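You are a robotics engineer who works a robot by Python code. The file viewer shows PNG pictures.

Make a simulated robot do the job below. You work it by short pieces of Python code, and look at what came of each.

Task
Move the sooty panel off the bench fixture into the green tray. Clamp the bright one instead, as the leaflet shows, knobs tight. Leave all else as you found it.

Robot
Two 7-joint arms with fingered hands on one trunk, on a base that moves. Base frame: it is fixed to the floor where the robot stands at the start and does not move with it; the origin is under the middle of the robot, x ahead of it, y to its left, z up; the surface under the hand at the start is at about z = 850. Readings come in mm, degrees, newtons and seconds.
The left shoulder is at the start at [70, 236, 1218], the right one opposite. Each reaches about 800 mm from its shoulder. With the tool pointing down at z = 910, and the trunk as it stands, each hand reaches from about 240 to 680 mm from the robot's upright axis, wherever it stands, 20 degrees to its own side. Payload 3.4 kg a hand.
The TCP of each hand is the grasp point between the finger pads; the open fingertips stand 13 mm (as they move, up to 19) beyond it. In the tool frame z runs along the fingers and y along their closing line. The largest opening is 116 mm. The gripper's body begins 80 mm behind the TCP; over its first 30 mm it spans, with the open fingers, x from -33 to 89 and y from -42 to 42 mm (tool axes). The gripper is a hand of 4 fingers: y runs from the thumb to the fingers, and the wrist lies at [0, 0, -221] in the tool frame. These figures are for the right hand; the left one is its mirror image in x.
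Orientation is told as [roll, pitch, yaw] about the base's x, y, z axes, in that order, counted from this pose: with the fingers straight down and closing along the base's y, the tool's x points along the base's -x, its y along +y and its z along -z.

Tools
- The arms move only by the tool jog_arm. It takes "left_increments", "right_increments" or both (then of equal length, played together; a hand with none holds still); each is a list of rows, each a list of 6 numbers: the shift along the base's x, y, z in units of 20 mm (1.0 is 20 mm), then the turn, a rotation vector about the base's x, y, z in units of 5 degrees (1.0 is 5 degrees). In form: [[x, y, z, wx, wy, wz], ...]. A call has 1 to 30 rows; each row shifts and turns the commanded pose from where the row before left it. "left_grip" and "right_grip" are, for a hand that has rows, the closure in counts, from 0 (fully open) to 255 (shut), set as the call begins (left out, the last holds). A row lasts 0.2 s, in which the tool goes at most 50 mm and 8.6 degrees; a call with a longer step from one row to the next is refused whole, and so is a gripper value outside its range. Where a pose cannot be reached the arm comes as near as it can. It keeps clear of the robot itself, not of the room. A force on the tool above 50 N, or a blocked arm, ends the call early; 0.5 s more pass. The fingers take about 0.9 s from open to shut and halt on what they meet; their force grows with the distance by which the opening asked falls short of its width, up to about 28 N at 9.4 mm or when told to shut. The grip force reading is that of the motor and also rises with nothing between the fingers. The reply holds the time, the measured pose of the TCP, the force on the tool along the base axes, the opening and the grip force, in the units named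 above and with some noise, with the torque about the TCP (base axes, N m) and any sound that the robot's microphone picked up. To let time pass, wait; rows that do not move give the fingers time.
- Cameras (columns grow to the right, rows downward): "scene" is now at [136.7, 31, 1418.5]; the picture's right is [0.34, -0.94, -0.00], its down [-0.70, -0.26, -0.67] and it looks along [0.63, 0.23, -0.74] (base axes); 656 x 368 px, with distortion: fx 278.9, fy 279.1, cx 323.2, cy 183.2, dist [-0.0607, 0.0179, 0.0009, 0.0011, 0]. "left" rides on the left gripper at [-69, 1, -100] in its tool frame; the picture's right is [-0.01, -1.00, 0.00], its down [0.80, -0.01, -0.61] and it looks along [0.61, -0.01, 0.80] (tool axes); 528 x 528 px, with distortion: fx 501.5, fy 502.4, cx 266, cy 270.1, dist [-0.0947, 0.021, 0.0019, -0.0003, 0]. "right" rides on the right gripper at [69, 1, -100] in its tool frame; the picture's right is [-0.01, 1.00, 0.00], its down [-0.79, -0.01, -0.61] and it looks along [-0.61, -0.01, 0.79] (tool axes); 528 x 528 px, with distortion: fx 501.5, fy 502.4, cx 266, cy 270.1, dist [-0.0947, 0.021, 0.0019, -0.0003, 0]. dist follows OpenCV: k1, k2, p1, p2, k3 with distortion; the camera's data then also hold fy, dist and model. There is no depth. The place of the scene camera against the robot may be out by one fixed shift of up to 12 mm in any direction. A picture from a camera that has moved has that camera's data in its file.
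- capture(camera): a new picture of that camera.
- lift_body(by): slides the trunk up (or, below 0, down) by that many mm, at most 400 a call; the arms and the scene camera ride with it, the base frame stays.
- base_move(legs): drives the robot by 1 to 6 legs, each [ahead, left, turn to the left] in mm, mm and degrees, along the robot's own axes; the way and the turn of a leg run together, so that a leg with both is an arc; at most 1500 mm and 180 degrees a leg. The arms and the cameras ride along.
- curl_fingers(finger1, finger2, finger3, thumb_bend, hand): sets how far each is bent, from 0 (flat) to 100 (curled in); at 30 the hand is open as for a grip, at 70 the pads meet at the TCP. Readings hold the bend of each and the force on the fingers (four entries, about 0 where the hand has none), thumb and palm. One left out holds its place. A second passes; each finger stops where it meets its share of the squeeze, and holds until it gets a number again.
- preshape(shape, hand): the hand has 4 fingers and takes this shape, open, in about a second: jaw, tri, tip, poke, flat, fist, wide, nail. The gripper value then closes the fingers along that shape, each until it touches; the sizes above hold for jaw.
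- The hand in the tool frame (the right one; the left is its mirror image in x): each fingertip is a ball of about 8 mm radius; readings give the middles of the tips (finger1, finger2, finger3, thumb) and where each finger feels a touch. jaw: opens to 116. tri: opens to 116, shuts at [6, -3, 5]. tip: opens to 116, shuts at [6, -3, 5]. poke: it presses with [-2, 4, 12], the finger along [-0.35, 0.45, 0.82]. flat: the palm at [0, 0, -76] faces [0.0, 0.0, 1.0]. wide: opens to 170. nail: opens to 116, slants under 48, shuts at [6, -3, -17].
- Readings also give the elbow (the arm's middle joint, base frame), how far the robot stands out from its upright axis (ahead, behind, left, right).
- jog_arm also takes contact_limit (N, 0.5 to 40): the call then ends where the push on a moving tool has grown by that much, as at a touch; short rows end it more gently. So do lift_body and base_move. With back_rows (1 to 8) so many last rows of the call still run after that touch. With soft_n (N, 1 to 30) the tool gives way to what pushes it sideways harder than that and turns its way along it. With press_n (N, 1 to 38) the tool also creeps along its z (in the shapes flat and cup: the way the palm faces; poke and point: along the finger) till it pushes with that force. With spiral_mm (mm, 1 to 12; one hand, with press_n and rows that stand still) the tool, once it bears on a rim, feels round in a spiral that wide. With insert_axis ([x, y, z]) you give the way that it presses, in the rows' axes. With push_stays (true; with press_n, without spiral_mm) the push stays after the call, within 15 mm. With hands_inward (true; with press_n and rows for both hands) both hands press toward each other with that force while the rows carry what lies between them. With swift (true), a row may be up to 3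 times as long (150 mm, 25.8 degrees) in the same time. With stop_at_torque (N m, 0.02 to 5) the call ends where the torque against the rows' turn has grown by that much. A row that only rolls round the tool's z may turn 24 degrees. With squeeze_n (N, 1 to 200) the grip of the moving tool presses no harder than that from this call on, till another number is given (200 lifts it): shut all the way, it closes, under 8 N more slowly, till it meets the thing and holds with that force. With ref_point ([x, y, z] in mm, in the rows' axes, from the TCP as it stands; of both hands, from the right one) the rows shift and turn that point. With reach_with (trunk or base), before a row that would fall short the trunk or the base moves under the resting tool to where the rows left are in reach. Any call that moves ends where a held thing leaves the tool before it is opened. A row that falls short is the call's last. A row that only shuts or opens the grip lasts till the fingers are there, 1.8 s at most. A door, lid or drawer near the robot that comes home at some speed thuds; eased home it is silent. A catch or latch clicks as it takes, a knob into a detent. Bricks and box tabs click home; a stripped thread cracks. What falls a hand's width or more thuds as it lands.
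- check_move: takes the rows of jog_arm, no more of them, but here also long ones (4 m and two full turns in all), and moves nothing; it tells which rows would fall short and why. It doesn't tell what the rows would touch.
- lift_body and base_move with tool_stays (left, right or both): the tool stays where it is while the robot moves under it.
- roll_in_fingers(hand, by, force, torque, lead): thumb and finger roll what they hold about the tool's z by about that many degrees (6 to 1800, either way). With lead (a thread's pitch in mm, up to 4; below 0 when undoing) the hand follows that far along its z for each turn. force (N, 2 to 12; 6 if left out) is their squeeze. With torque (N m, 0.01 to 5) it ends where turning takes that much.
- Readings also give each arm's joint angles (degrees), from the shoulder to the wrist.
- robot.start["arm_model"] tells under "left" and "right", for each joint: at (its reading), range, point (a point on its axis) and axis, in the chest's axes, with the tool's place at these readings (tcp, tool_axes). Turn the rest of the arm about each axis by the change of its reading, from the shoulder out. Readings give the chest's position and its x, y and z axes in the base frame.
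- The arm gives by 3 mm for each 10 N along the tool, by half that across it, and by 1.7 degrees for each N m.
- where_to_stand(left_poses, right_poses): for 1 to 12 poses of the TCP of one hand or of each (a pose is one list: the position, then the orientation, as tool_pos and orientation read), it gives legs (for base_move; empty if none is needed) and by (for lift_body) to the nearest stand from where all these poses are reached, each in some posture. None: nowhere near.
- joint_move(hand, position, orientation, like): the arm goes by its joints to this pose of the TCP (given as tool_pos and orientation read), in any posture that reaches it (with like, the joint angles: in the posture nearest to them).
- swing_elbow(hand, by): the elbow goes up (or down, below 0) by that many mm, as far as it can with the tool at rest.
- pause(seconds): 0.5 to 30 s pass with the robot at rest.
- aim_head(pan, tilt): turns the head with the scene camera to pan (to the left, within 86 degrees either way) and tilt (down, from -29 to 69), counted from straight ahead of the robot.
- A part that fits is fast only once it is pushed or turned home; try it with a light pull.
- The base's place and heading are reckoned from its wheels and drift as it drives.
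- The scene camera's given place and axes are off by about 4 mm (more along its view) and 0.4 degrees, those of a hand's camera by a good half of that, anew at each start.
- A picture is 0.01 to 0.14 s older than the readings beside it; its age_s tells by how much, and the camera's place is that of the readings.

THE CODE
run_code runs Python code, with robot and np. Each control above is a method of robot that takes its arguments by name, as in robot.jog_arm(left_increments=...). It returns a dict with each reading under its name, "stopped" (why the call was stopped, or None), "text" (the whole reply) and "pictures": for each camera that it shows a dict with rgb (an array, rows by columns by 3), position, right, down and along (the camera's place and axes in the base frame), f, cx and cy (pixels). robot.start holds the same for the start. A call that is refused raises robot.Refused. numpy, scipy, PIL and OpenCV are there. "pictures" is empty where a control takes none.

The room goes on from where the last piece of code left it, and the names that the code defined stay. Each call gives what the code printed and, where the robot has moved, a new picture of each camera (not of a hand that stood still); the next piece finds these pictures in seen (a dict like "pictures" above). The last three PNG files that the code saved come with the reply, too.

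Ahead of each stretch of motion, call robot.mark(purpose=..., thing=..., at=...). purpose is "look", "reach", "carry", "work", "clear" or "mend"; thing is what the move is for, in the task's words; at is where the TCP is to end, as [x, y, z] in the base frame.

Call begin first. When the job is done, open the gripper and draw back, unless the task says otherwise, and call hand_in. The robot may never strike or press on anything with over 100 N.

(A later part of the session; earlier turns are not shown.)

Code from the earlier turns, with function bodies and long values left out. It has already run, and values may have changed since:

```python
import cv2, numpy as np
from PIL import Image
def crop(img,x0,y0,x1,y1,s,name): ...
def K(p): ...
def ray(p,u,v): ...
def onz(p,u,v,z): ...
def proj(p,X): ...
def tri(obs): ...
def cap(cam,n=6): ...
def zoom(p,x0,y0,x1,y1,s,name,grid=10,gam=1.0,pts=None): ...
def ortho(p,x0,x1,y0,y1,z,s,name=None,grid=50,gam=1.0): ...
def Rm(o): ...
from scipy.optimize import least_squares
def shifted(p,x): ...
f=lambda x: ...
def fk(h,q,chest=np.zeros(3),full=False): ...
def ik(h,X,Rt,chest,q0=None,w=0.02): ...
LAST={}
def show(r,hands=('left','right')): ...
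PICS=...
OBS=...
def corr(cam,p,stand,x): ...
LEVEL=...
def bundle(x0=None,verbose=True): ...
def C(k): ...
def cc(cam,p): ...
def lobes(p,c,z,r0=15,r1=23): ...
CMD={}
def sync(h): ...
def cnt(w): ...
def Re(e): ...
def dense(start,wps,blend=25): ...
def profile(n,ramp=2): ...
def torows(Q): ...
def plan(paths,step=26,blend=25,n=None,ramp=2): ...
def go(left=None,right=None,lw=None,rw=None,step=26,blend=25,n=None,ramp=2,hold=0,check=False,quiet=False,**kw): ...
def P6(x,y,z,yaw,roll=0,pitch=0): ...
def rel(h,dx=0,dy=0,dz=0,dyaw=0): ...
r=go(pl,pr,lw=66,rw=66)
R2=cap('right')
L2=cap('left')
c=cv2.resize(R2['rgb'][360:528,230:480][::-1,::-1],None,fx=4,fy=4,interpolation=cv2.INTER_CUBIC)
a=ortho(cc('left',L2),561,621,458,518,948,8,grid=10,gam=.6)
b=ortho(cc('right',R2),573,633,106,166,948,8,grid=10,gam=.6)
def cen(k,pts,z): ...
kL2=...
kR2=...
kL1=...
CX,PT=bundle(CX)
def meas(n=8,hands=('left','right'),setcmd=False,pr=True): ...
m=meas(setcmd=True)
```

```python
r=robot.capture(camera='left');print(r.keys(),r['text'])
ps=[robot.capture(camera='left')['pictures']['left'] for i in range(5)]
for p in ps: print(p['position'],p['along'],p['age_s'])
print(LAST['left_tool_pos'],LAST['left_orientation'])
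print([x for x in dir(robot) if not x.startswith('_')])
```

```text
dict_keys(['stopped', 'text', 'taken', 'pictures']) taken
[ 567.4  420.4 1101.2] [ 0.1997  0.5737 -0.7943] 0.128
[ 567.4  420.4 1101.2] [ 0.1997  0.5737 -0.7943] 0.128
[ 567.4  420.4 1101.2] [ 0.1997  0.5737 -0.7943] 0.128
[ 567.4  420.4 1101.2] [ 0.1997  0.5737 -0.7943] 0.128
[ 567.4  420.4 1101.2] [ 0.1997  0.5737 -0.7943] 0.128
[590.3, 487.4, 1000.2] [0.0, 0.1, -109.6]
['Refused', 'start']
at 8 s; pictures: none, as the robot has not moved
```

```python
def tipsof(h): return np.array(LAST[h+'_fingertips'])
sync('left');sync('right')
KL=np.array([594.0,489.7]);KR=np.array([602.7,136.8])
r=go([P6(*KL,975,-109.3),P6(*KL,947,-109.3)],[P6(*KR,975,19.3),P6(*KR,947,19.3)],lw=48,rw=48,step=14,blend=10,contact_limit=None) if False else go([P6(*KL,975,-109.3),P6(*KL,947,-109.3)],[P6(*KR,975,19.3),P6(*KR,947,19.3)],lw=48,rw=48,step=14,blend=10)
L3=cap('left',3);R3=cap('right',3)
r=go([CMD['left']],[CMD['right']],lw=0,rw=0,n=1)
print(r['text'])
```

```text
t 9.8 stopped: None
left pos [593.6, 488.0, 946.9] ori [0.0, 0.0, -109.6] F [0.1, -0.2, 0.2] T [-0.02, 0.01, -0.01] w 47.8 gf 0.0 ff [0.0, 0.1, 0.1, 0.0, 0.0, 0.0] q [54.0, 84.9, -63.2, 126.0, -97.9, 84.4, -159.1]
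right pos [601.2, 138.2, 946.9] ori [-0.2, 0.2, 19.5] F [-0.8, -0.1, -0.6] T [0.0, -0.01, -0.02] w 48.4 gf 0.0 ff [0.0, 0.1, 0.0, 0.1, 0.0, 0.0] q [81.5, 23.8, -91.0, 110.6, -98.9, 88.9, 157.6]
  | left joints allow a turn about the tool's z of: [10.0, -330.0]
  | right joints allow a turn about the tool's z of: [10.0, -330.0]
t 12.6 stopped: None
left pos [593.6, 487.7, 945.9] ori [0.0, 0.2, -109.6] F [-0.4, -2.2, -1.0] T [0.11, -0.03, -0.01] w 19.3 gf 28.1 ff [22.9, 27.1, 30.1, 0.0, 23.0, 0.1] q [53.9, 84.9, -63.3, 126.2, -98.3, 84.3, -158.9]
right pos [601.2, 137.9, 947.1] ori [-0.1, 0.1, 19.5] F [1.5, -0.8, 0.4] T [0.06, -0.06, 0.02] w 22.1 gf 28.4 ff [27.6, 27.4, 27.6, 0.0, 22.4, 0.0] q [81.4, 23.9, -91.0, 110.9, -99.1, 88.8, 157.8]
  | left joints allow a turn about the tool's z of: [10.0, -330.0]
  | right joints allow a turn about the tool's z of: [10.0, -330.0]
t: 12.6
left_tool_pos: [593.6, 487.7, 945.9]
left_orientation: [0.0, 0.2, -109.6]
left_contact_force: [-0.4, -2.2, -1.0]
left_mean force: [-0.09, -1.06, 0.07]
left_ft_torque: [0.11, -0.03, -0.01]
left_width: 19.3
left_grasp_force: 28.1
left_shape: jaw
left_bend: [67.0, 61.0, 62.0, 66.0]
left_finger forces: [22.9, 27.1, 30.1, 0.0, 23.0, 0.1]
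left_fingertips: [[-19.7, 12.9, 2.8], [19.2, 20.4, 3.4], [18.7, -19.7, 3.9], [-19.8, -10.6, 2.7]]
left_touch: [[-14.9, 10.2, 2.8], [15.9, 16.4, 4.4], [16.1, -15.6, 3.3], [-15.3, -7.8, 2.5]]
left_joint angles: [53.9, 84.9, -63.3, 126.2, -98.3, 84.3, -158.9]
left_elbow: [342.0, 663.3, 1204.9]
right_tool_pos: [601.2, 137.9, 947.1]
right_orientation: [-0.1, 0.1, 19.5]
right_contact_force: [1.5, -0.8, 0.4]
right_mean force: [-0.12, -0.13, -0.04]
right_ft_torque: [0.06, -0.06, 0.02]
right_width: 22.1
right_grasp_force: 28.4
right_shape: jaw
right_bend: [65.0, 63.0, 63.0, 63.0]
right_finger forces: [27.6, 27.4, 27.6, 0.0, 22.4, 0.0]
right_fingertips: [[19.0, 16.6, 4.5], [-18.5, 17.8, 4.3], [-19.6, -17.6, 3.8], [19.8, -15.0, 3.3]]
right_touch: [[14.5, 13.7, 4.2], [-15.0, 14.9, 4.1], [-16.5, -15.0, 4.3], [16.2, -12.2, 2.5]]
right_joint angles: [81.4, 23.9, -91.0, 110.9, -99.1, 88.8, 157.8]
right_elbow: [556.4, -162.3, 1178.4]
left joints allow a turn about the tool's z of: [10.0, -330.0]
right joints allow a turn about the tool's z of: [10.0, -330.0]
trunk travel left (down, up): [-725.0, 215.0]
robot x, y, heading: [226.2, 155.8, -0.1]
stands out: [433.0, 263.0, 574.0, 373.0]
chest position: [230.1, 156.2, 1222.9]
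chest axes: [[1.0, 0.0026, -0.0029], [-0.0026, 1.0, -0.0007], [0.0029, 0.0007, 1.0]]
head pan, tilt: [10.0, 58.0]
at 13 s; pictures: scene, right, left
```

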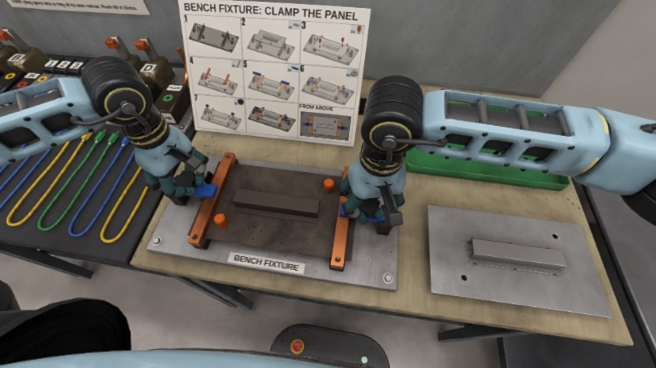

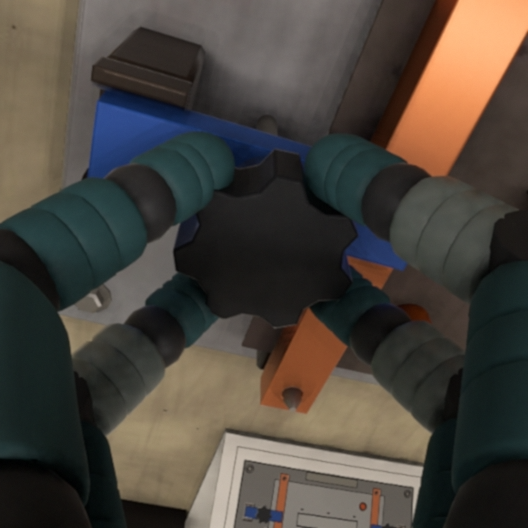

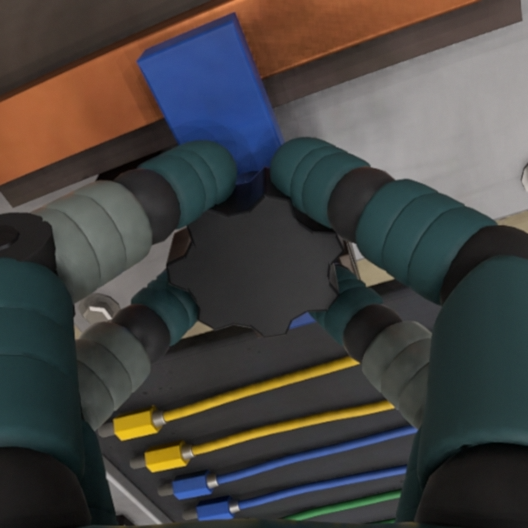

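```python
def fitc(h):
    T=tipsof(h)[:,:2]
    s=least_squares(lambda x:np.linalg.norm(T-x[:2],axis=1)-x[2],[0,0,25.]);return s.x
def knobpos(h):
    c=fitc(h);return (np.array(LAST[h+'_tool_pos'])+Rm(LAST[h+'_orientation'])@np.r_[c[:2],0])
def turn(deg,lead=None,off=None,stepdeg=22,ramp=2,n=None,hold=0,grip=None,dz=None,pr=True,shift=None,**kw):
    # deg: {hand:degrees}; turn about a vertical axis at tool offset off[hand]
    L=max(abs(d) for d in deg.values())
    if n is None:
        n=1
        while L*np.diff(profile(n,ramp)).max()>stepdeg: n+=1
    u=profile(n,ramp);a={};Q={}
    for h,d in deg.items():
        o=np.r_[off[h][:2],0] if off and h in off else np.zeros(3)
        c0=CMD[h].copy();ctr=c0[:3]+Rm(c0[3:])@o;q=[]
        for t in u:
            e=c0[3:]+[0,0,d*t];z=(lead[h] if isinstance(lead,dict) else (lead or 0))*d*t/360+(dz[h]*t if dz else 0)
            p=ctr-Rm(e)@o+[0,0,z]
            if shift and h in shift: p=p+np.array(shift[h])*t
            q.append(np.r_[p,e])
        Q[h]=np.array(q);a[h+'_increments']=torows(Q[h])+[[0.]*6]*hold
        if grip is not None: a[h+'_grip']=cnt(grip[h] if isinstance(grip,dict) else grip)
    r=robot.jog_arm(**a,**kw)
    LAST.update({k:v for k,v in r.items() if k not in('pictures','text')})
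    for h in deg:
        CMD[h]=Q[h][-1].copy()
        if r['stopped'] or 'press_n' in kw or 'soft_n' in kw: sync(h)
    if pr: brief(r,tuple(deg))
    return r
def brief(r,hands):
    print('t',r['t'],'stopped',r['stopped'],[l for l in r['text'].split('\n') if l and not l.startswith(('t:','left_','right_','trunk travel','robot x','stands out','chest','head pan','left joints','right joints'))])
    for h in hands:
        print(' ',h,r[h+'_tool_pos'],'yaw',r[h+'_orientation'][2],'cmd',CMD[h][[0,1,2,5]].round(1),'F',r.get(h+'_mean force',r[h+'_contact_force']),'T',r[h+'_ft_torque'],'w',r[h+'_width'],'c',fitc(h).round(1),'q7',r[h+'_joint angles'][6])
OFF={h:fitc(h) for h in ('left','right')};print(OFF,knobpos('left'),knobpos('right'))
robot.mark(purpose='work',thing='knobs',at=[595,490,947])
for i in range(4):
    r=turn({'left':3,'right':3},off=OFF,n=1)
```

```text
{'left': array([ 3.00972566,  0.67768445, 25.61755333]), 'right': array([-0.65272217, -0.1330725 , 25.54177521])} [595.24802873 490.3079869  945.9105059 ] [601.85970289 137.99244348 947.09909304]
t 13.1 stopped None []
  left [593.7, 487.6, 945.9] yaw -106.8 cmd [ 594.1  489.6  947.  -106.3] F [0.0, -4.6, 0.5] T [0.16, -0.01, -0.05] w 19.2 c [ 2.9  0.6 25.7] q7 -156.3
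  right [601.2, 137.9, 947.1] yaw 22.1 cmd [602.7 136.8 947.   22.3] F [2.0, -0.6, -0.2] T [0.08, -0.08, -0.07] w 22.1 c [-0.7 -0.1 25.5] q7 155.3
t 13.7 stopped None []
  left [593.9, 487.6, 945.9] yaw -104.1 cmd [ 594.3  489.5  947.  -103.3] F [-0.7, -5.3, 0.3] T [0.1, -0.02, -0.02] w 19.2 c [ 2.9  0.6 25.7] q7 -153.4
  right [601.1, 137.8, 947.2] yaw 25.3 cmd [602.7 136.7 947.   25.3] F [2.2, -0.4, 0.7] T [0.03, -0.05, -0.08] w 22.1 c [-1.1  0.3 25.2] q7 152.3
t 14.5 stopped None []
  left [594.1, 487.5, 945.8] yaw -100.9 cmd [ 594.4  489.5  947.  -100.3] F [-0.6, -3.7, 0.3] T [0.12, -0.01, -0.05] w 19.3 c [ 2.7  0.9 25.5] q7 -150.4
  right [601.1, 137.7, 947.2] yaw 28.2 cmd [602.7 136.7 947.   28.3] F [2.7, -0.7, -1.0] T [0.04, -0.07, -0.1] w 22.1 c [-1.1  0.3 25.2] q7 149.4
t 15.3 stopped None []
  left [594.3, 487.6, 946.2] yaw -97.8 cmd [594.6 489.4 947.  -97.3] F [-0.2, -4.8, 0.3] T [0.13, -0.06, -0.05] w 19.3 c [ 2.7  0.9 25.5] q7 -147.2
  right [601.2, 137.8, 947.2] yaw 31.3 cmd [602.7 136.7 947.   31.3] F [2.2, 0.7, 0.5] T [-0.03, -0.04, -0.06] w 22.0 c [-0.6 -0.1 25.5] q7 146.3
at 15 s; pictures: scene, right, left
```

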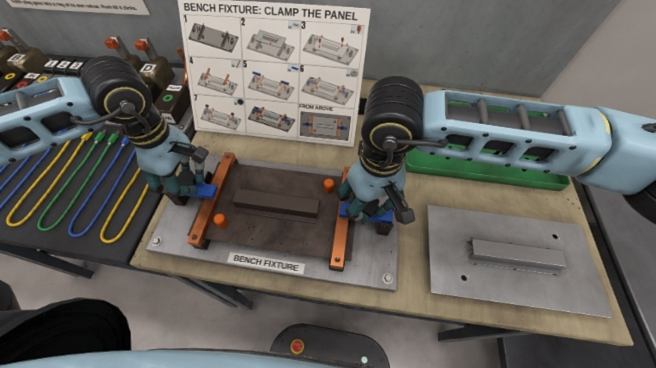

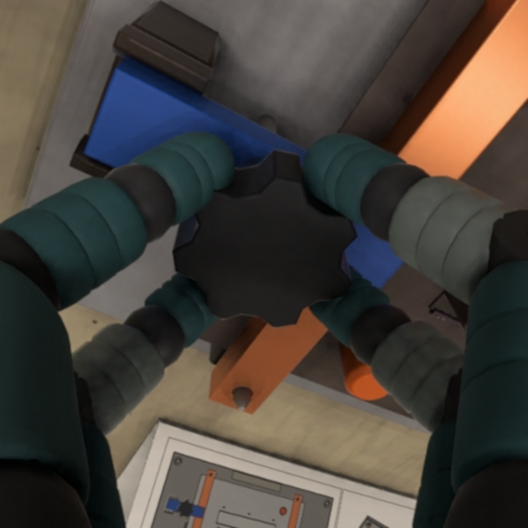

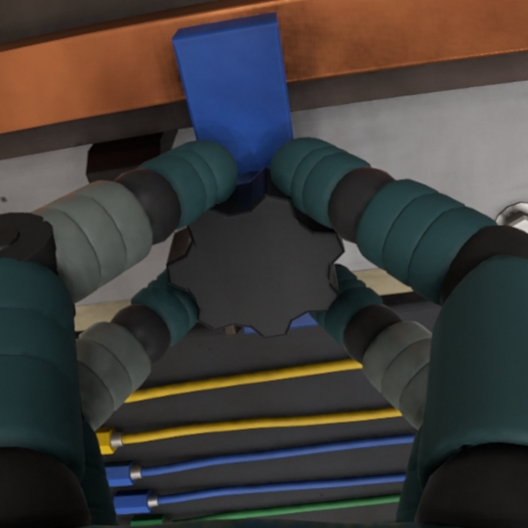

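```python
TOT={'left':12.,'right':12.}
try:
    r=turn({'left':303,'right':303},off=OFF,lead=1.25,hold=2)
except robot.Refused as e:
    print('refused',e)
    r=turn({'left':303,'right':303},off=OFF,lead=1.25,hold=2,swift=True)
for h in TOT: TOT[h]+=303
print(knobpos('left'),knobpos('right'),r['left_fingertips'],r['right_fingertips'])
L4=cap('left',3);R4=cap('right',3)
```

```text
t 19.5 stopped None []
  left [591.6, 489.6, 946.2] yaw -154.3 cmd [592.6 491.6 948.1 205.7] F [-2.93, -3.16, -0.12] T [0.14, -0.19, -0.05] w 17.7 c [ 3.8 -0.2 25.7] q7 155.7
  right [602.5, 137.9, 949.4] yaw -25.5 cmd [602.8 137.3 948.1 334.3] F [0.89, -1.12, -1.43] T [-0.07, -0.02, -0.03] w 21.8 c [-1.1  0.3 25.2] q7 -156.6
[594.90492324 491.41932059 946.2062148 ] [603.59394211 137.7164247  949.40079566] [[-18.4, 12.5, 3.2], [19.2, 20.4, 3.4], [19.8, -20.2, 3.4], [-21.4, -5.9, 1.3]] [[19.0, 16.6, 4.5], [-18.5, 17.8, 4.3], [-19.6, -17.6, 3.8], [18.4, -14.8, 3.1]]
at 19 s; pictures: scene, right, left
```

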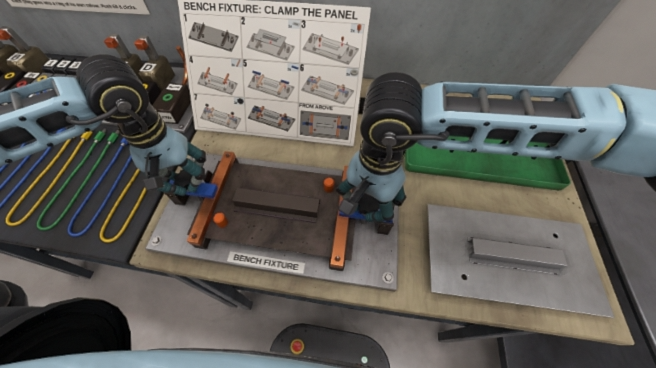

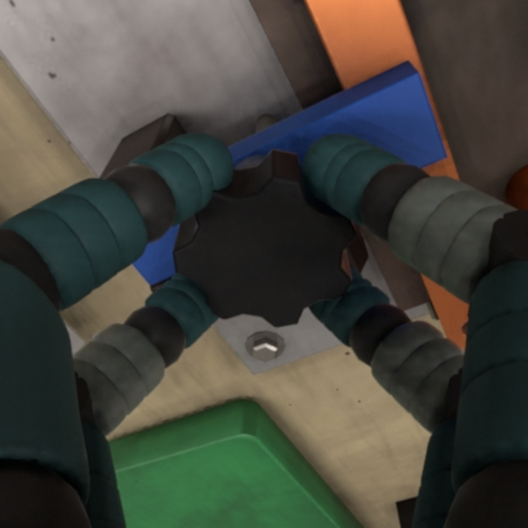

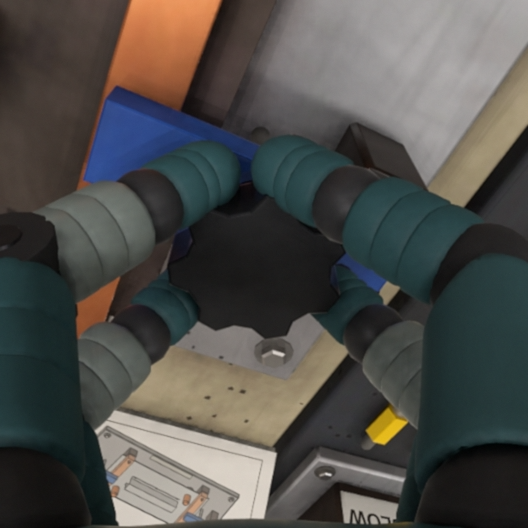

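```python
r=turn({'left':0,'right':0},dz={'left':2,'right':2},n=1,hold=2)
```

```text
t 20.7 stopped None []
  left [591.5, 489.6, 946.4] yaw -154.3 cmd [592.6 491.6 950.1 205.7] F [-0.89, -3.77, -5.05] T [0.08, -0.24, -0.06] w 17.7 c [ 3.8 -0.2 25.7] q7 155.8
  right [602.6, 137.9, 949.5] yaw -25.5 cmd [602.8 137.3 950.1 334.3] F [-1.1, -1.62, -3.84] T [-0.01, 0.02, -0.01] w 21.6 c [-1.1  0.3 25.2] q7 -156.5
at 21 s; pictures: scene
```

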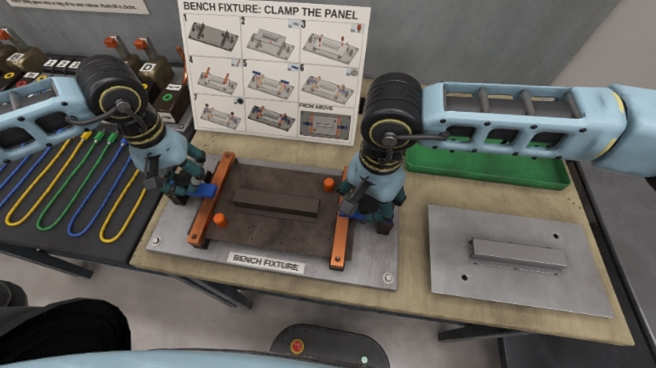

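```python
KC={'left':np.array([595.5,492.3]),'right':np.array([603.4,136.9])}
def stroke_rows(h,d,dz_total,dz_end=0,shift=(0,0),n=None,lead_in=1,hold=0,stepdeg=23,ramp=2):
    if n is None:
        n=1
        while abs(d)*np.diff(profile(n,ramp)).max()>stepdeg: n+=1
    u=profile(n,ramp);c0=CMD[h].copy()
    e=np.clip((np.arange(n+1)-(n-3))/3,0,1)
    Q=np.array([c0+np.array([shift[0]*t,shift[1]*t,dz_total*t+dz_end*w,0,0,d*t]) for t,w in zip(u,e)])
    return [[0.]*6]*lead_in+torows(Q)+[[0.]*6]*hold,Q[-1]
def run(spec,grip=None,pr=True,**kw):
    a={}
    for h,(rows,end) in spec.items():
        a[h+'_increments']=rows
        if grip is not None: a[h+'_grip']=cnt(grip[h] if isinstance(grip,dict) else grip)
    r=robot.jog_arm(**a,**kw)
    LAST.update({k:v for k,v in r.items() if k not in('pictures','text')})
    for h,(rows,end) in spec.items():
        CMD[h]=end.copy()
        if r['stopped']: sync(h)
    if pr: brief(r,tuple(spec))
    return r
H=('left','right')
r=run({h:stroke_rows(h,-315,-1.8,shift=KC[h]-CMD[h][:2]) for h in H},grip=42)
r=run({h:stroke_rows(h,315,1.1,dz_end=1.8,hold=2) for h in H},grip=0,squeeze_n=12)
for h in TOT: TOT[h]+=315
print(knobpos('left'),knobpos('right'),r['left_fingertips'],r['right_fingertips'],r['left_finger forces'])
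```

```text
t 26.1 stopped None []
  left [594.4, 490.4, 948.8] yaw -109.6 cmd [ 595.5  492.3  948.3 -109.3] F [-0.3, -0.7, 1.1] T [0.0, -0.02, 0.01] w 42.9 c [ 0.1 -0.1 34.5] q7 -160.0
  right [602.6, 137.4, 950.3] yaw 19.4 cmd [603.4 136.9 948.3  19.3] F [0.1, -0.2, 0.7] T [0.01, 0.0, -0.02] w 42.3 c [-0.7 -0.1 34.9] q7 157.6
t 31.1 stopped None []
  left [595.0, 490.7, 949.3] yaw -154.4 cmd [595.5 492.3 951.2 205.7] F [-2.39, -1.35, -5.97] T [-0.03, -0.04, -0.05] w 22.4 c [ 1.  -0.  26.3] q7 155.3
  right [601.7, 136.8, 951.3] yaw -25.4 cmd [603.4 136.9 951.2 334.3] F [2.53, -1.46, -4.16] T [0.0, 0.01, -0.05] w 21.7 c [-0.8 -0.4 25.6] q7 -156.5
[595.88058519 491.13308449 949.29145418] [602.22680203 136.08898495 951.3028161 ] [[-18.4, 17.8, 5.1], [19.0, 19.0, 3.8], [19.2, -19.0, 4.6], [-18.6, -17.4, 3.8]] [[19.2, 16.1, 4.9], [-18.1, 18.0, 4.2], [-19.2, -18.6, 3.4], [18.6, -16.6, 3.9]] [13.6, 9.8, 13.2, 0.1, 9.9, 0.0]
at 31 s; pictures: scene, left
```

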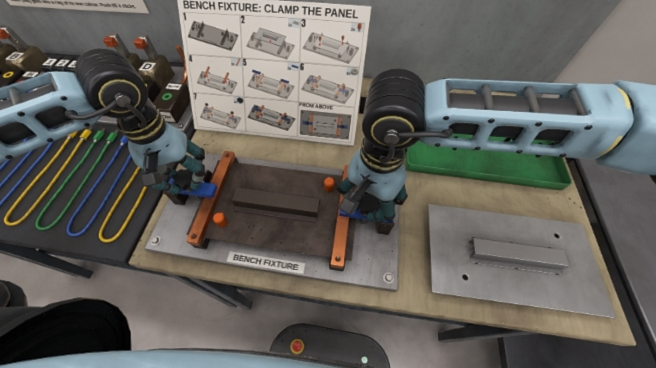

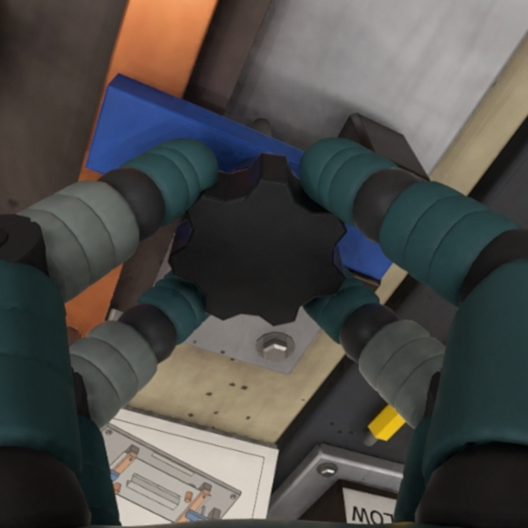

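```python
def unscrew(hands,nmax):
    for i in range(nmax):
        r=run({h:stroke_rows(h,-315,-1.9) for h in hands},grip=42,pr=False)
        if r['stopped']: brief(r,hands);return
        r=run({h:stroke_rows(h,315,1.0,dz_end=1.8,hold=2) for h in hands},grip=0,squeeze_n=12)
        for h in hands: TOT[h]+=315
        print(TOT)
        if r['stopped'] or any(r[h+'_mean force'][2]>-2.3 for h in hands): return
unscrew(H,3)
L5=cap('left',3);R5=cap('right',3)
Image.fromarray(np.hstack([L5['rgb'],R5['rgb']])).save('a.png')
```

```text
t 42.6 stopped None []
  left [594.6, 491.1, 951.4] yaw -154.4 cmd [595.5 492.3 952.1 205.7] F [0.89, 2.38, -4.63] T [0.0, 0.04, -0.02] w 20.9 c [-1.   0.8 25.9] q7 155.5
  right [602.0, 137.6, 952.3] yaw -25.5 cmd [603.4 136.9 952.1 334.3] F [0.41, 0.59, -3.98] T [0.01, -0.01, -0.04] w 24.5 c [-1.  -0.8 26.3] q7 -156.5
{'left': 945.0, 'right': 945.0}
t 53.5 stopped None []
  left [594.2, 492.1, 952.5] yaw -154.4 cmd [595.5 492.3 953.  205.7] F [-2.93, 0.72, -2.31] T [-0.02, 0.01, -0.07] w 23.6 c [ 0.1  0.7 26.3] q7 155.3
  right [603.5, 137.8, 953.5] yaw -25.4 cmd [603.4 136.9 953.  334.3] F [2.31, 0.38, -2.96] T [0.03, -0.04, -0.03] w 24.8 c [-0.1 -0.2 26.2] q7 -156.8
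{'left': 1260.0, 'right': 1260.0}
t 63.8 stopped None []
  left [594.3, 491.2, 956.3] yaw -154.6 cmd [595.5 492.3 953.9 205.7] F [-0.1, 0.21, -0.25] T [0.0, 0.01, -0.03] w 24.2 c [-0.6  0.8 26.1] q7 154.9
  right [601.8, 137.0, 957.5] yaw -25.5 cmd [603.4 136.9 953.9 334.3] F [0.06, -0.01, -0.53] T [-0.03, 0.0, -0.05] w 24.1 c [-1.1 -0.6 26.7] q7 -156.7
{'left': 1575.0, 'right': 1575.0}
at 64 s; pictures: scene, right, left, a.png
```

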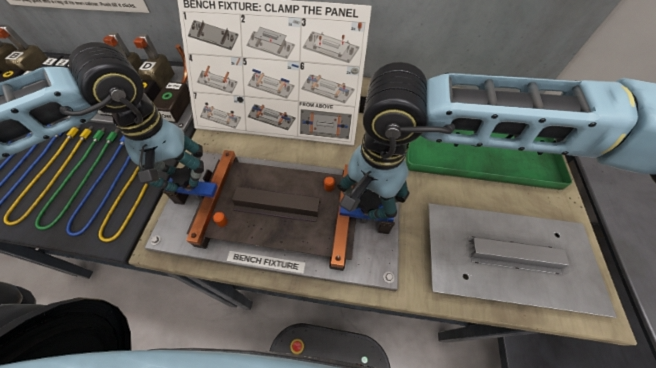

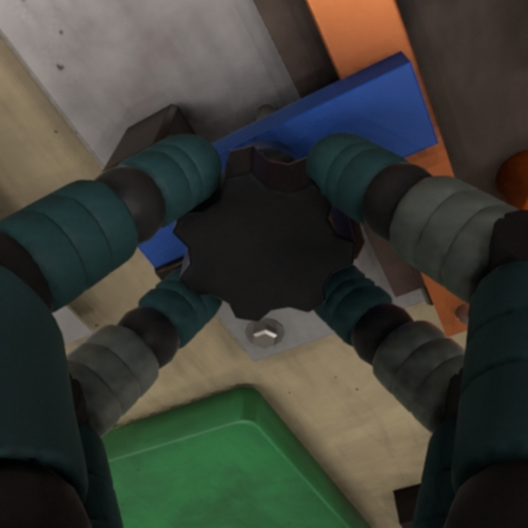

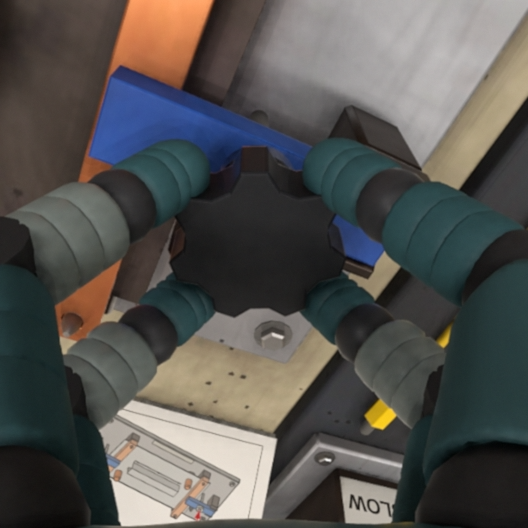

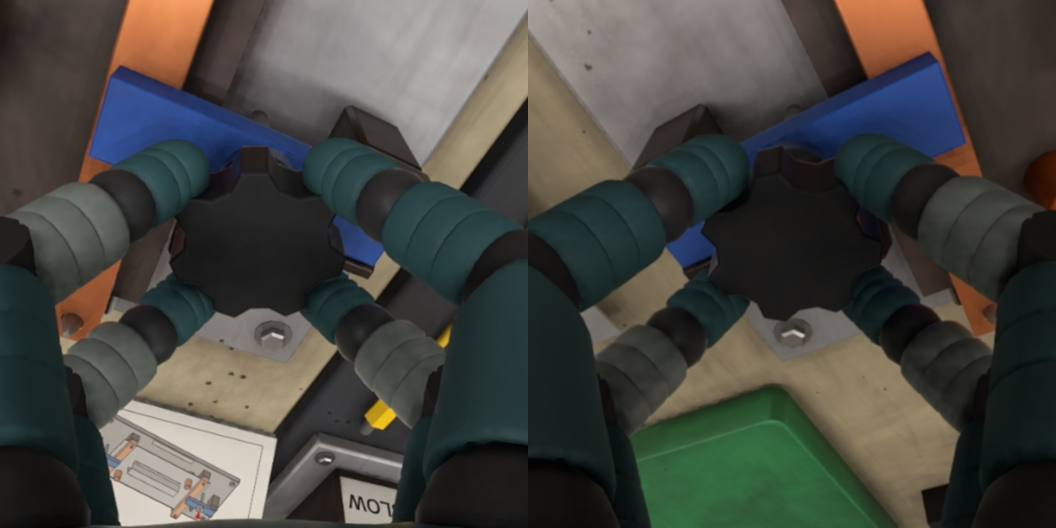

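```python
FC=np.array([598.6,313.6]);FY=1.45
def F(u,v): 
    a=np.radians(FY);return FC+np.array([u*np.cos(a)-v*np.sin(a),u*np.sin(a)+v*np.cos(a)])
def Finv(X):
    a=np.radians(FY);d=np.array(X[:2])-FC;return np.array([d[0]*np.cos(a)+d[1]*np.sin(a),-d[0]*np.sin(a)+d[1]*np.cos(a)])
sync('left');sync('right')
KOFF={h:CMD[h].copy() for h in H}
PK={'left':F(-70,212),'right':F(-70,-212)};print(PK)
pl=[rel('left',dz=24),P6(*PK['left'],975,181.5),P6(*PK['left'],897,181.5)]
pr=[rel('right',dz=24),P6(*PK['right'],975,181.5),P6(*PK['right'],897,181.5)]
go(pl,pr,check=True,blend=12)
robot.mark(purpose='carry',thing='knobs',at=[*PK['left'],890])
r=go(pl,pr,blend=12)
L6=cap('left',3);R6=cap('right',3)
```

```text
{'left': array([523.25784539, 523.76079496]), 'right': array([533.98698429,  99.89656484])}
24 rows; every row is in reach
left fingertips at the last pose, as now bent (base frame): [[505.0, 504.0, 893.0], [543.0, 506.0, 893.0], [542.0, 541.0, 893.0], [504.0, 541.0, 893.0]]
right fingertips at the last pose, as now bent (base frame): [[553.0, 84.0, 894.0], [515.0, 81.0, 894.0], [514.0, 120.0, 894.0], [553.0, 119.0, 894.0]]
t 69.2 stopped: None
left pos [523.2, 521.3, 897.9] ori [0.2, 0.0, -178.3] F [0.7, -0.5, -0.2] T [0.01, -0.02, -0.01] w 24.3 gf 8.4 ff [9.3, 8.9, 9.4, 0.1, 8.9, 0.0] q [33.8, 103.2, -59.0, 134.7, -99.4, 64.9, 128.5]
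right pos [533.2, 100.4, 896.7] ori [0.1, 0.3, -178.6] F [-0.2, -0.2, -0.1] T [-0.01, -0.04, 0.02] w 23.2 gf 11.5 ff [12.1, 12.5, 13.4, 0.1, 12.0, 0.0] q [84.8, 31.5, -104.4, 127.2, -104.5, 79.2, 6.5]
  | left joints allow a turn about the tool's z of: [300.0, -40.0]
  | right joints allow a turn about the tool's z of: [170.0, -180.0]
at 69 s; pictures: scene, right, left
```

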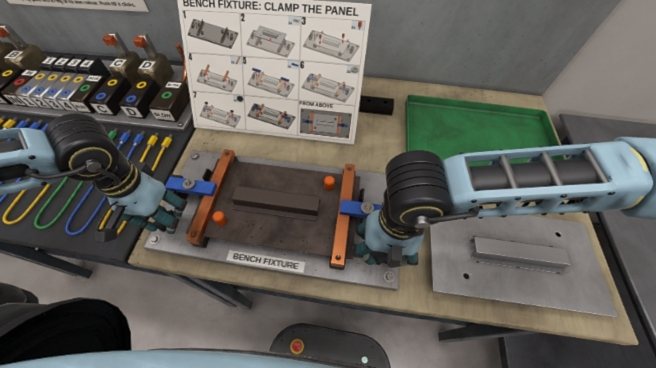

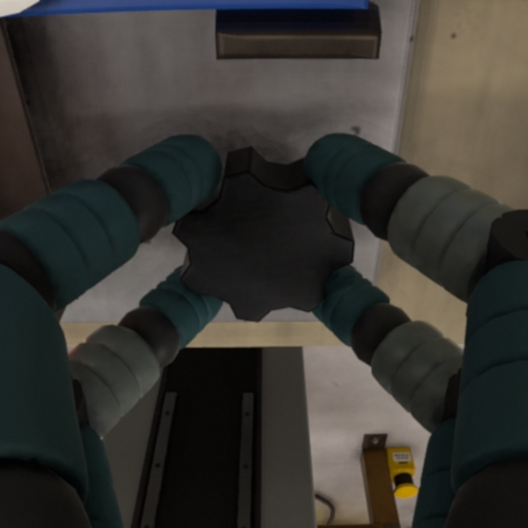

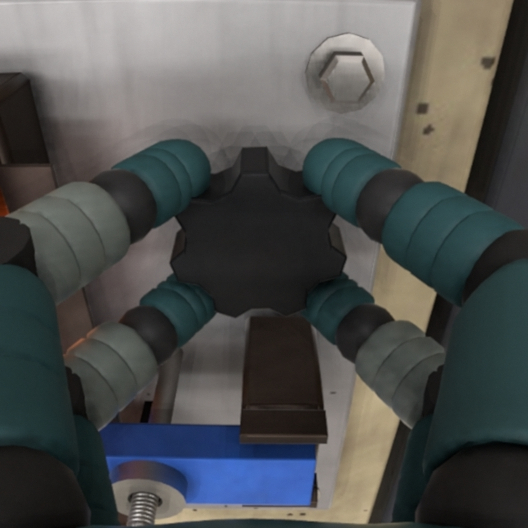

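```python
Z=[0.]*6
def press(hands,N,n=5,grip=None,**kw):
    r=run({h:([Z]*n,CMD[h]) for h in hands},grip=grip,press_n=N,**kw)
    for h in hands: sync(h)
    return r
r=press(H,2,6)
zoom(L6,60,380,340,528,4,'a.png',gam=.8)
```

```text
t 71.0 stopped None []
  left [524.6, 521.9, 895.0] yaw -178.3 cmd [523.3 523.8 897.  181.5] F [-0.09, -0.17, -0.39] T [0.0, -0.01, -0.01] w 24.3 c [-0.7  0.8 26.1] q7 128.7
  right [533.1, 100.6, 894.3] yaw -178.6 cmd [534.   99.9 897.  181.5] F [-0.02, -0.06, -0.35] T [-0.01, 0.0, 0.0] w 23.2 c [-0.9 -1.  26.4] q7 6.4
at 71 s; pictures: scene, right, left, a.png
```

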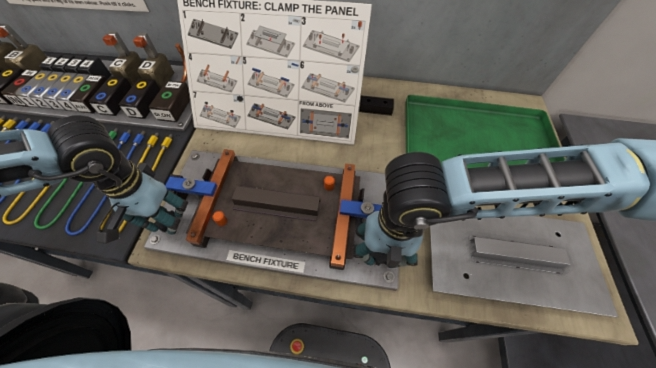

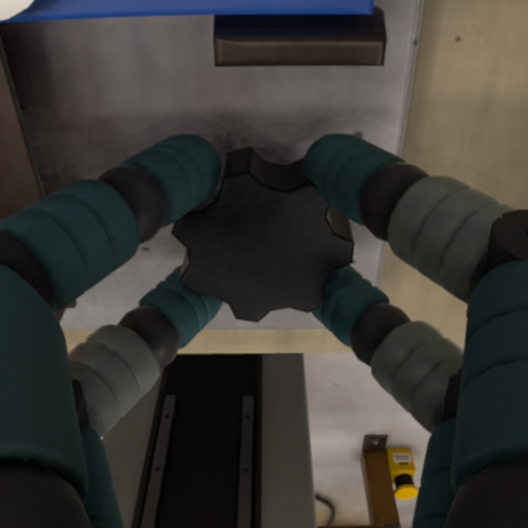

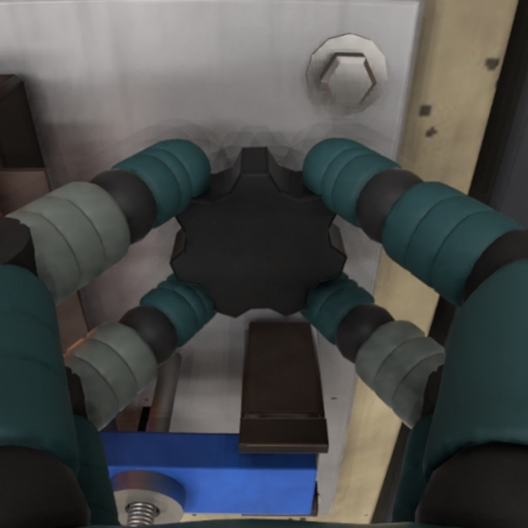

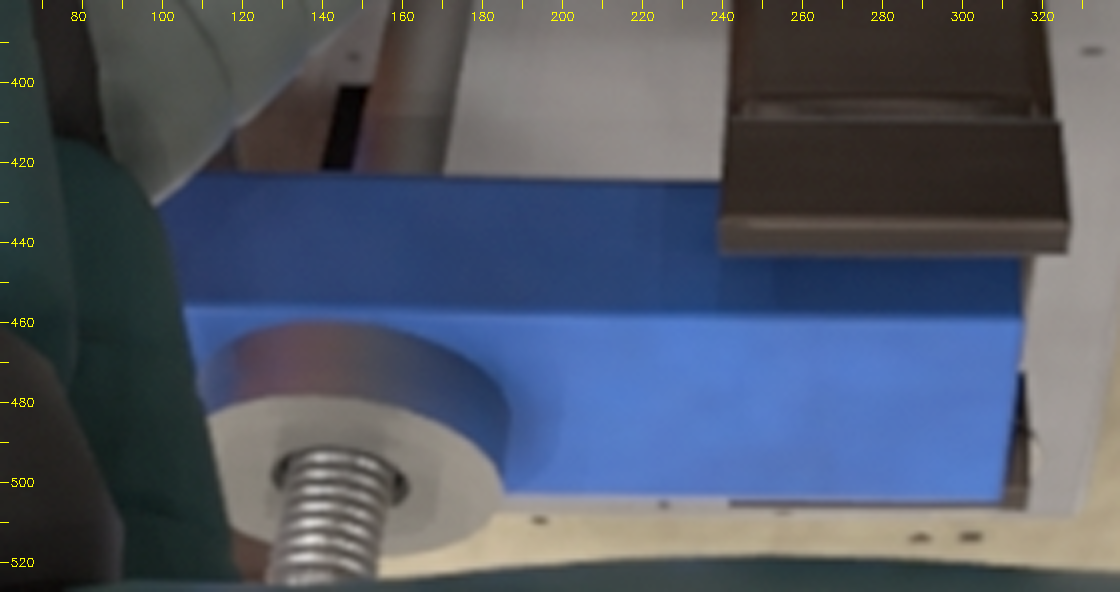

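```python
r=run({h:([[0,0,-.15,0,0,0],[0,0,-.12,0,0,0],[0,0,-.06,0,0,0]]+[Z]*4,CMD[h]) for h in H},press_n=3)
sync('left');sync('right')
```

```text
t 73.0 stopped None []
  left [523.3, 522.0, 888.4] yaw -178.3 cmd [524.6 521.9 895.  181.7] F [0.52, 0.12, 4.64] T [0.02, 0.04, -0.02] w 23.7 c [-0.7  0.8 26.1] q7 128.9
  right [534.7, 100.7, 888.8] yaw -178.6 cmd [533.1 100.6 894.3 181.4] F [0.55, -0.93, 4.82] T [0.0, 0.04, -0.01] w 23.3 c [-0.9 -1.  26.4] q7 6.4
at 73 s; pictures: scene, right, left
```

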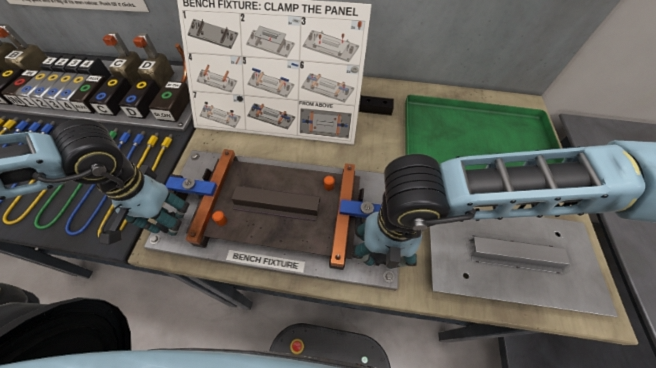

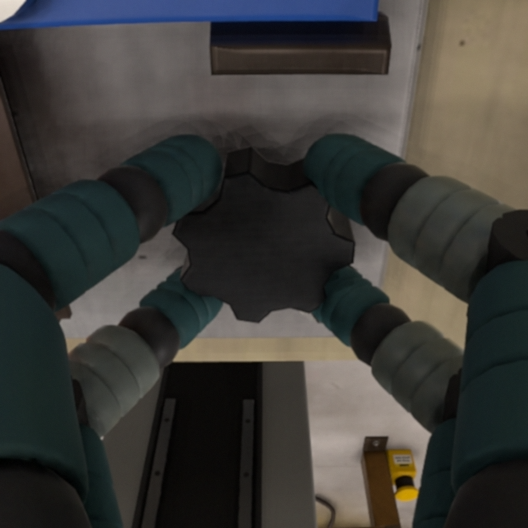

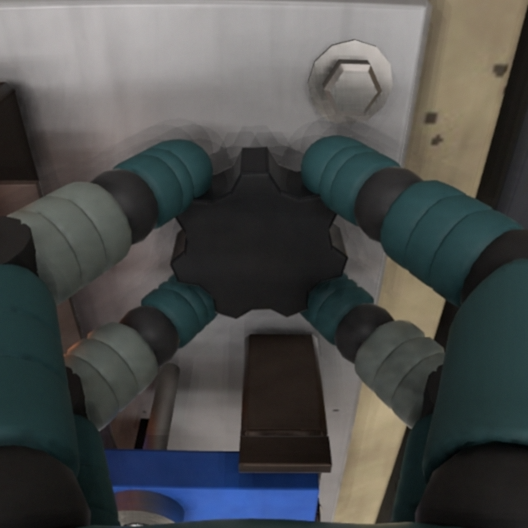

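```python
PARK={}
for h in H: PARK['knob_'+h]=np.r_[knobpos(h)[:2],CMD[h][2]]
print(PARK)
def go2(left=None,right=None,lw=None,rw=None,lead_in=1,step=26,blend=20,ramp=2,hold=0,n=None,pr=True,**kw):
    paths={h:w for h,w in (('left',left),('right',right)) if w is not None}
    Q=plan(paths,step,blend,n,ramp)
    rows={h:[Z]*lead_in+torows(q)+[Z]*hold for h,q in Q.items()}
    N=len(next(iter(rows.values())));nch=-(-N//30);sz=-(-N//nch)
    for i in range(0,N,sz):
        a={h+'_increments':rows[h][i:i+sz] for h in rows}
        if i==0:
            if lw is not None: a['left_grip']=cnt(lw)
            if rw is not None: a['right_grip']=cnt(rw)
        r=robot.jog_arm(**a,**kw)
        if r['stopped']: break
    LAST.update({k:v for k,v in r.items() if k not in('pictures','text')})
    for h in paths: CMD[h]=Q[h][-1].copy()
    if pr or r['stopped']: info(r,tuple(paths))
    if r['stopped'] or 'press_n' in kw or 'soft_n' in kw:
        for h in paths: sync(h)
    return r
def info(r,hands=('left','right')):
    print('t',r['t'],'stopped',r['stopped'],[l for l in r['text'].split('\n') if l and not l.startswith(('t:','left_','right_','trunk travel','robot x','stands out','chest','head pan','left joints','right joints'))])
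    for h in hands:
        print(' ',h,r[h+'_tool_pos'],r[h+'_orientation'],'cmd',CMD[h][[0,1,2,5]].round(1),'F',r.get(h+'_mean force',r[h+'_contact_force']),'T',r[h+'_ft_torque'],'w',r[h+'_width'],'ff',r[h+'_finger forces'][:5],'\n      tips',r[h+'_fingertips'],'q',r[h+'_joint angles'])
def upd(r): LAST.update({k:v for k,v in r.items() if k not in('pictures','text')})
ST={'left':F(0,176),'right':F(0,-176)};print(ST)
robot.mark(purpose='reach',thing='washers',at=[*ST['left'],975])
r=go2([rel('left',dz=75),P6(*ST['left'],975,181.5)],[rel('right',dz=75),P6(*ST['right'],975,181.5)],lw=38,rw=38,lead_in=2,blend=25)
L7=cap('left',4);R7=cap('right',4);S7=cap('scene',4)
for h in H:
    r=robot.preshape(shape='nail',hand=h);upd(r)
info(r)
Image.fromarray(np.hstack([L7['rgb'],R7['rgb']])).save('a.png')
```

```text
{'knob_left': array([522.66446825, 521.21715171, 888.4       ]), 'knob_right': array([533.78215707, 101.69432504, 888.8       ])}
{'left': array([594.14639518, 489.54364269]), 'right': array([603.05360482, 137.65635731])}
t 76.2 stopped None []
  left [594.6, 490.4, 975.4] [0.1, 0.0, -178.7] cmd [594.1 489.5 975.  181.5] F [0.0, 0.2, -0.3] T [0.0, -0.02, 0.02] w 39.9 ff [0.0, 0.0, 0.0, 0.1, 0.1] 
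      tips [[-19.5, 28.4, 4.2], [19.1, 27.4, 5.1], [18.8, -27.8, 5.3], [-19.0, -27.1, 4.2]] q [40.7, 84.5, -42.0, 126.4, -94.1, 91.4, 131.1]
  right [602.2, 138.2, 976.1] [-0.3, -0.1, -178.6] cmd [603.1 137.7 975.  181.5] F [0.1, 0.2, 0.2] T [0.0, 0.01, 0.0] w 39.8 ff [0.1, 0.1, 0.0, 0.1, 0.0] 
      tips [[18.5, 27.3, 3.3], [-18.3, 27.0, 3.6], [-19.1, -27.2, 3.8], [19.1, -26.9, 3.9]] q [91.0, 24.3, -93.5, 111.7, -90.3, 86.4, -3.9]
t 78.0 stopped None []
  left [593.5, 490.4, 975.3] [0.1, 0.0, -178.7] cmd [594.1 489.5 975.  181.5] F [0.8, 0.3, -0.5] T [0.01, 0.02, 0.0] w 114.8 ff [0.0, 0.1, 0.0, 0.1, 0.0] 
      tips [[-18.5, 65.4, 4.9], [19.0, 66.1, 5.0], [19.3, -65.5, 4.8], [-18.6, -66.6, 4.5]] q [40.7, 84.7, -42.1, 126.6, -94.1, 91.2, 131.2]
  right [602.2, 138.0, 976.0] [-0.3, -0.1, -178.6] cmd [603.1 137.7 975.  181.5] F [-0.5, 0.2, 0.1] T [0.0, 0.02, -0.01] w 115.4 ff [0.1, 0.0, 0.1, 0.1, 0.1] 
      tips [[19.8, 64.3, 5.5], [-19.4, 65.2, 5.2], [-19.0, -65.2, 5.2], [18.6, -65.7, 4.7]] q [91.0, 24.3, -93.5, 111.8, -90.4, 86.4, -3.8]
at 78 s; pictures: scene, right, left, a.png
```

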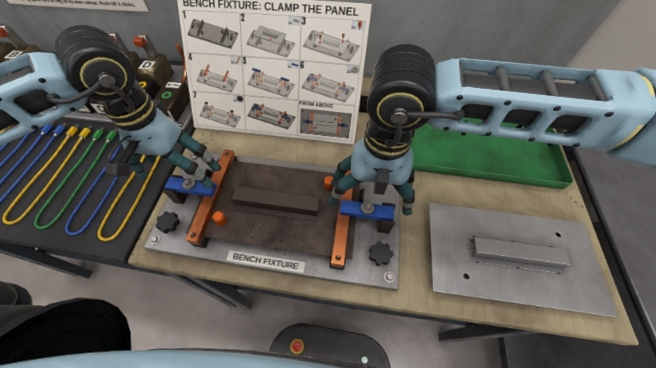

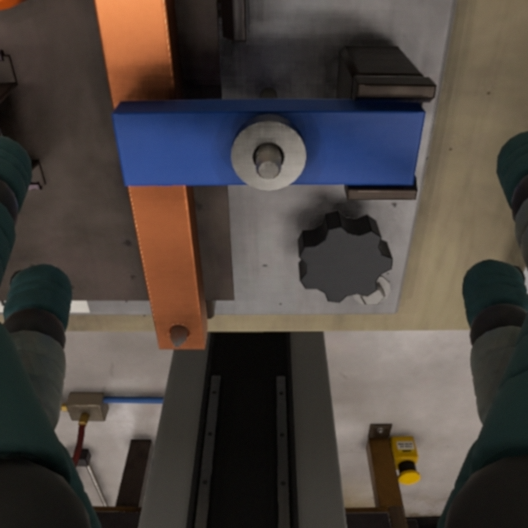

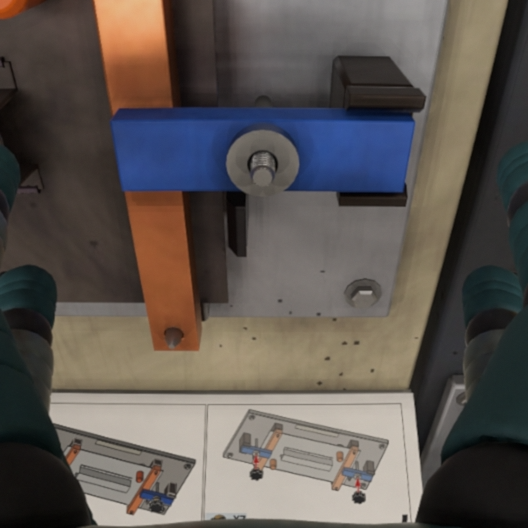

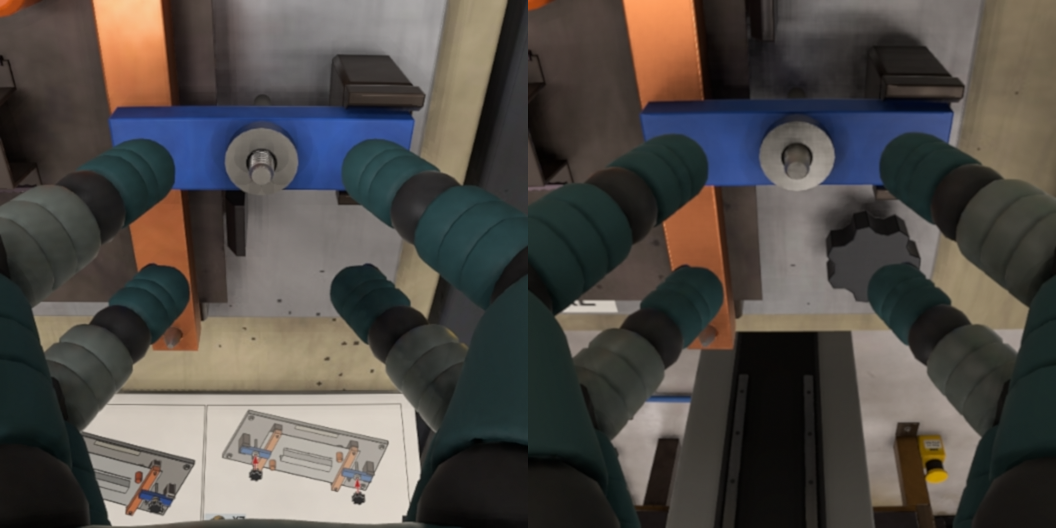

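```python
L8=cap('left',5);R8=cap('right',5)
zoom(L8,90,40,440,370,3.6,'a.png',gam=.75)
zoom(R8,90,30,450,370,3.5,'b.png',gam=.75)
```

```text
at 78 s; pictures: a.png, b.png
```

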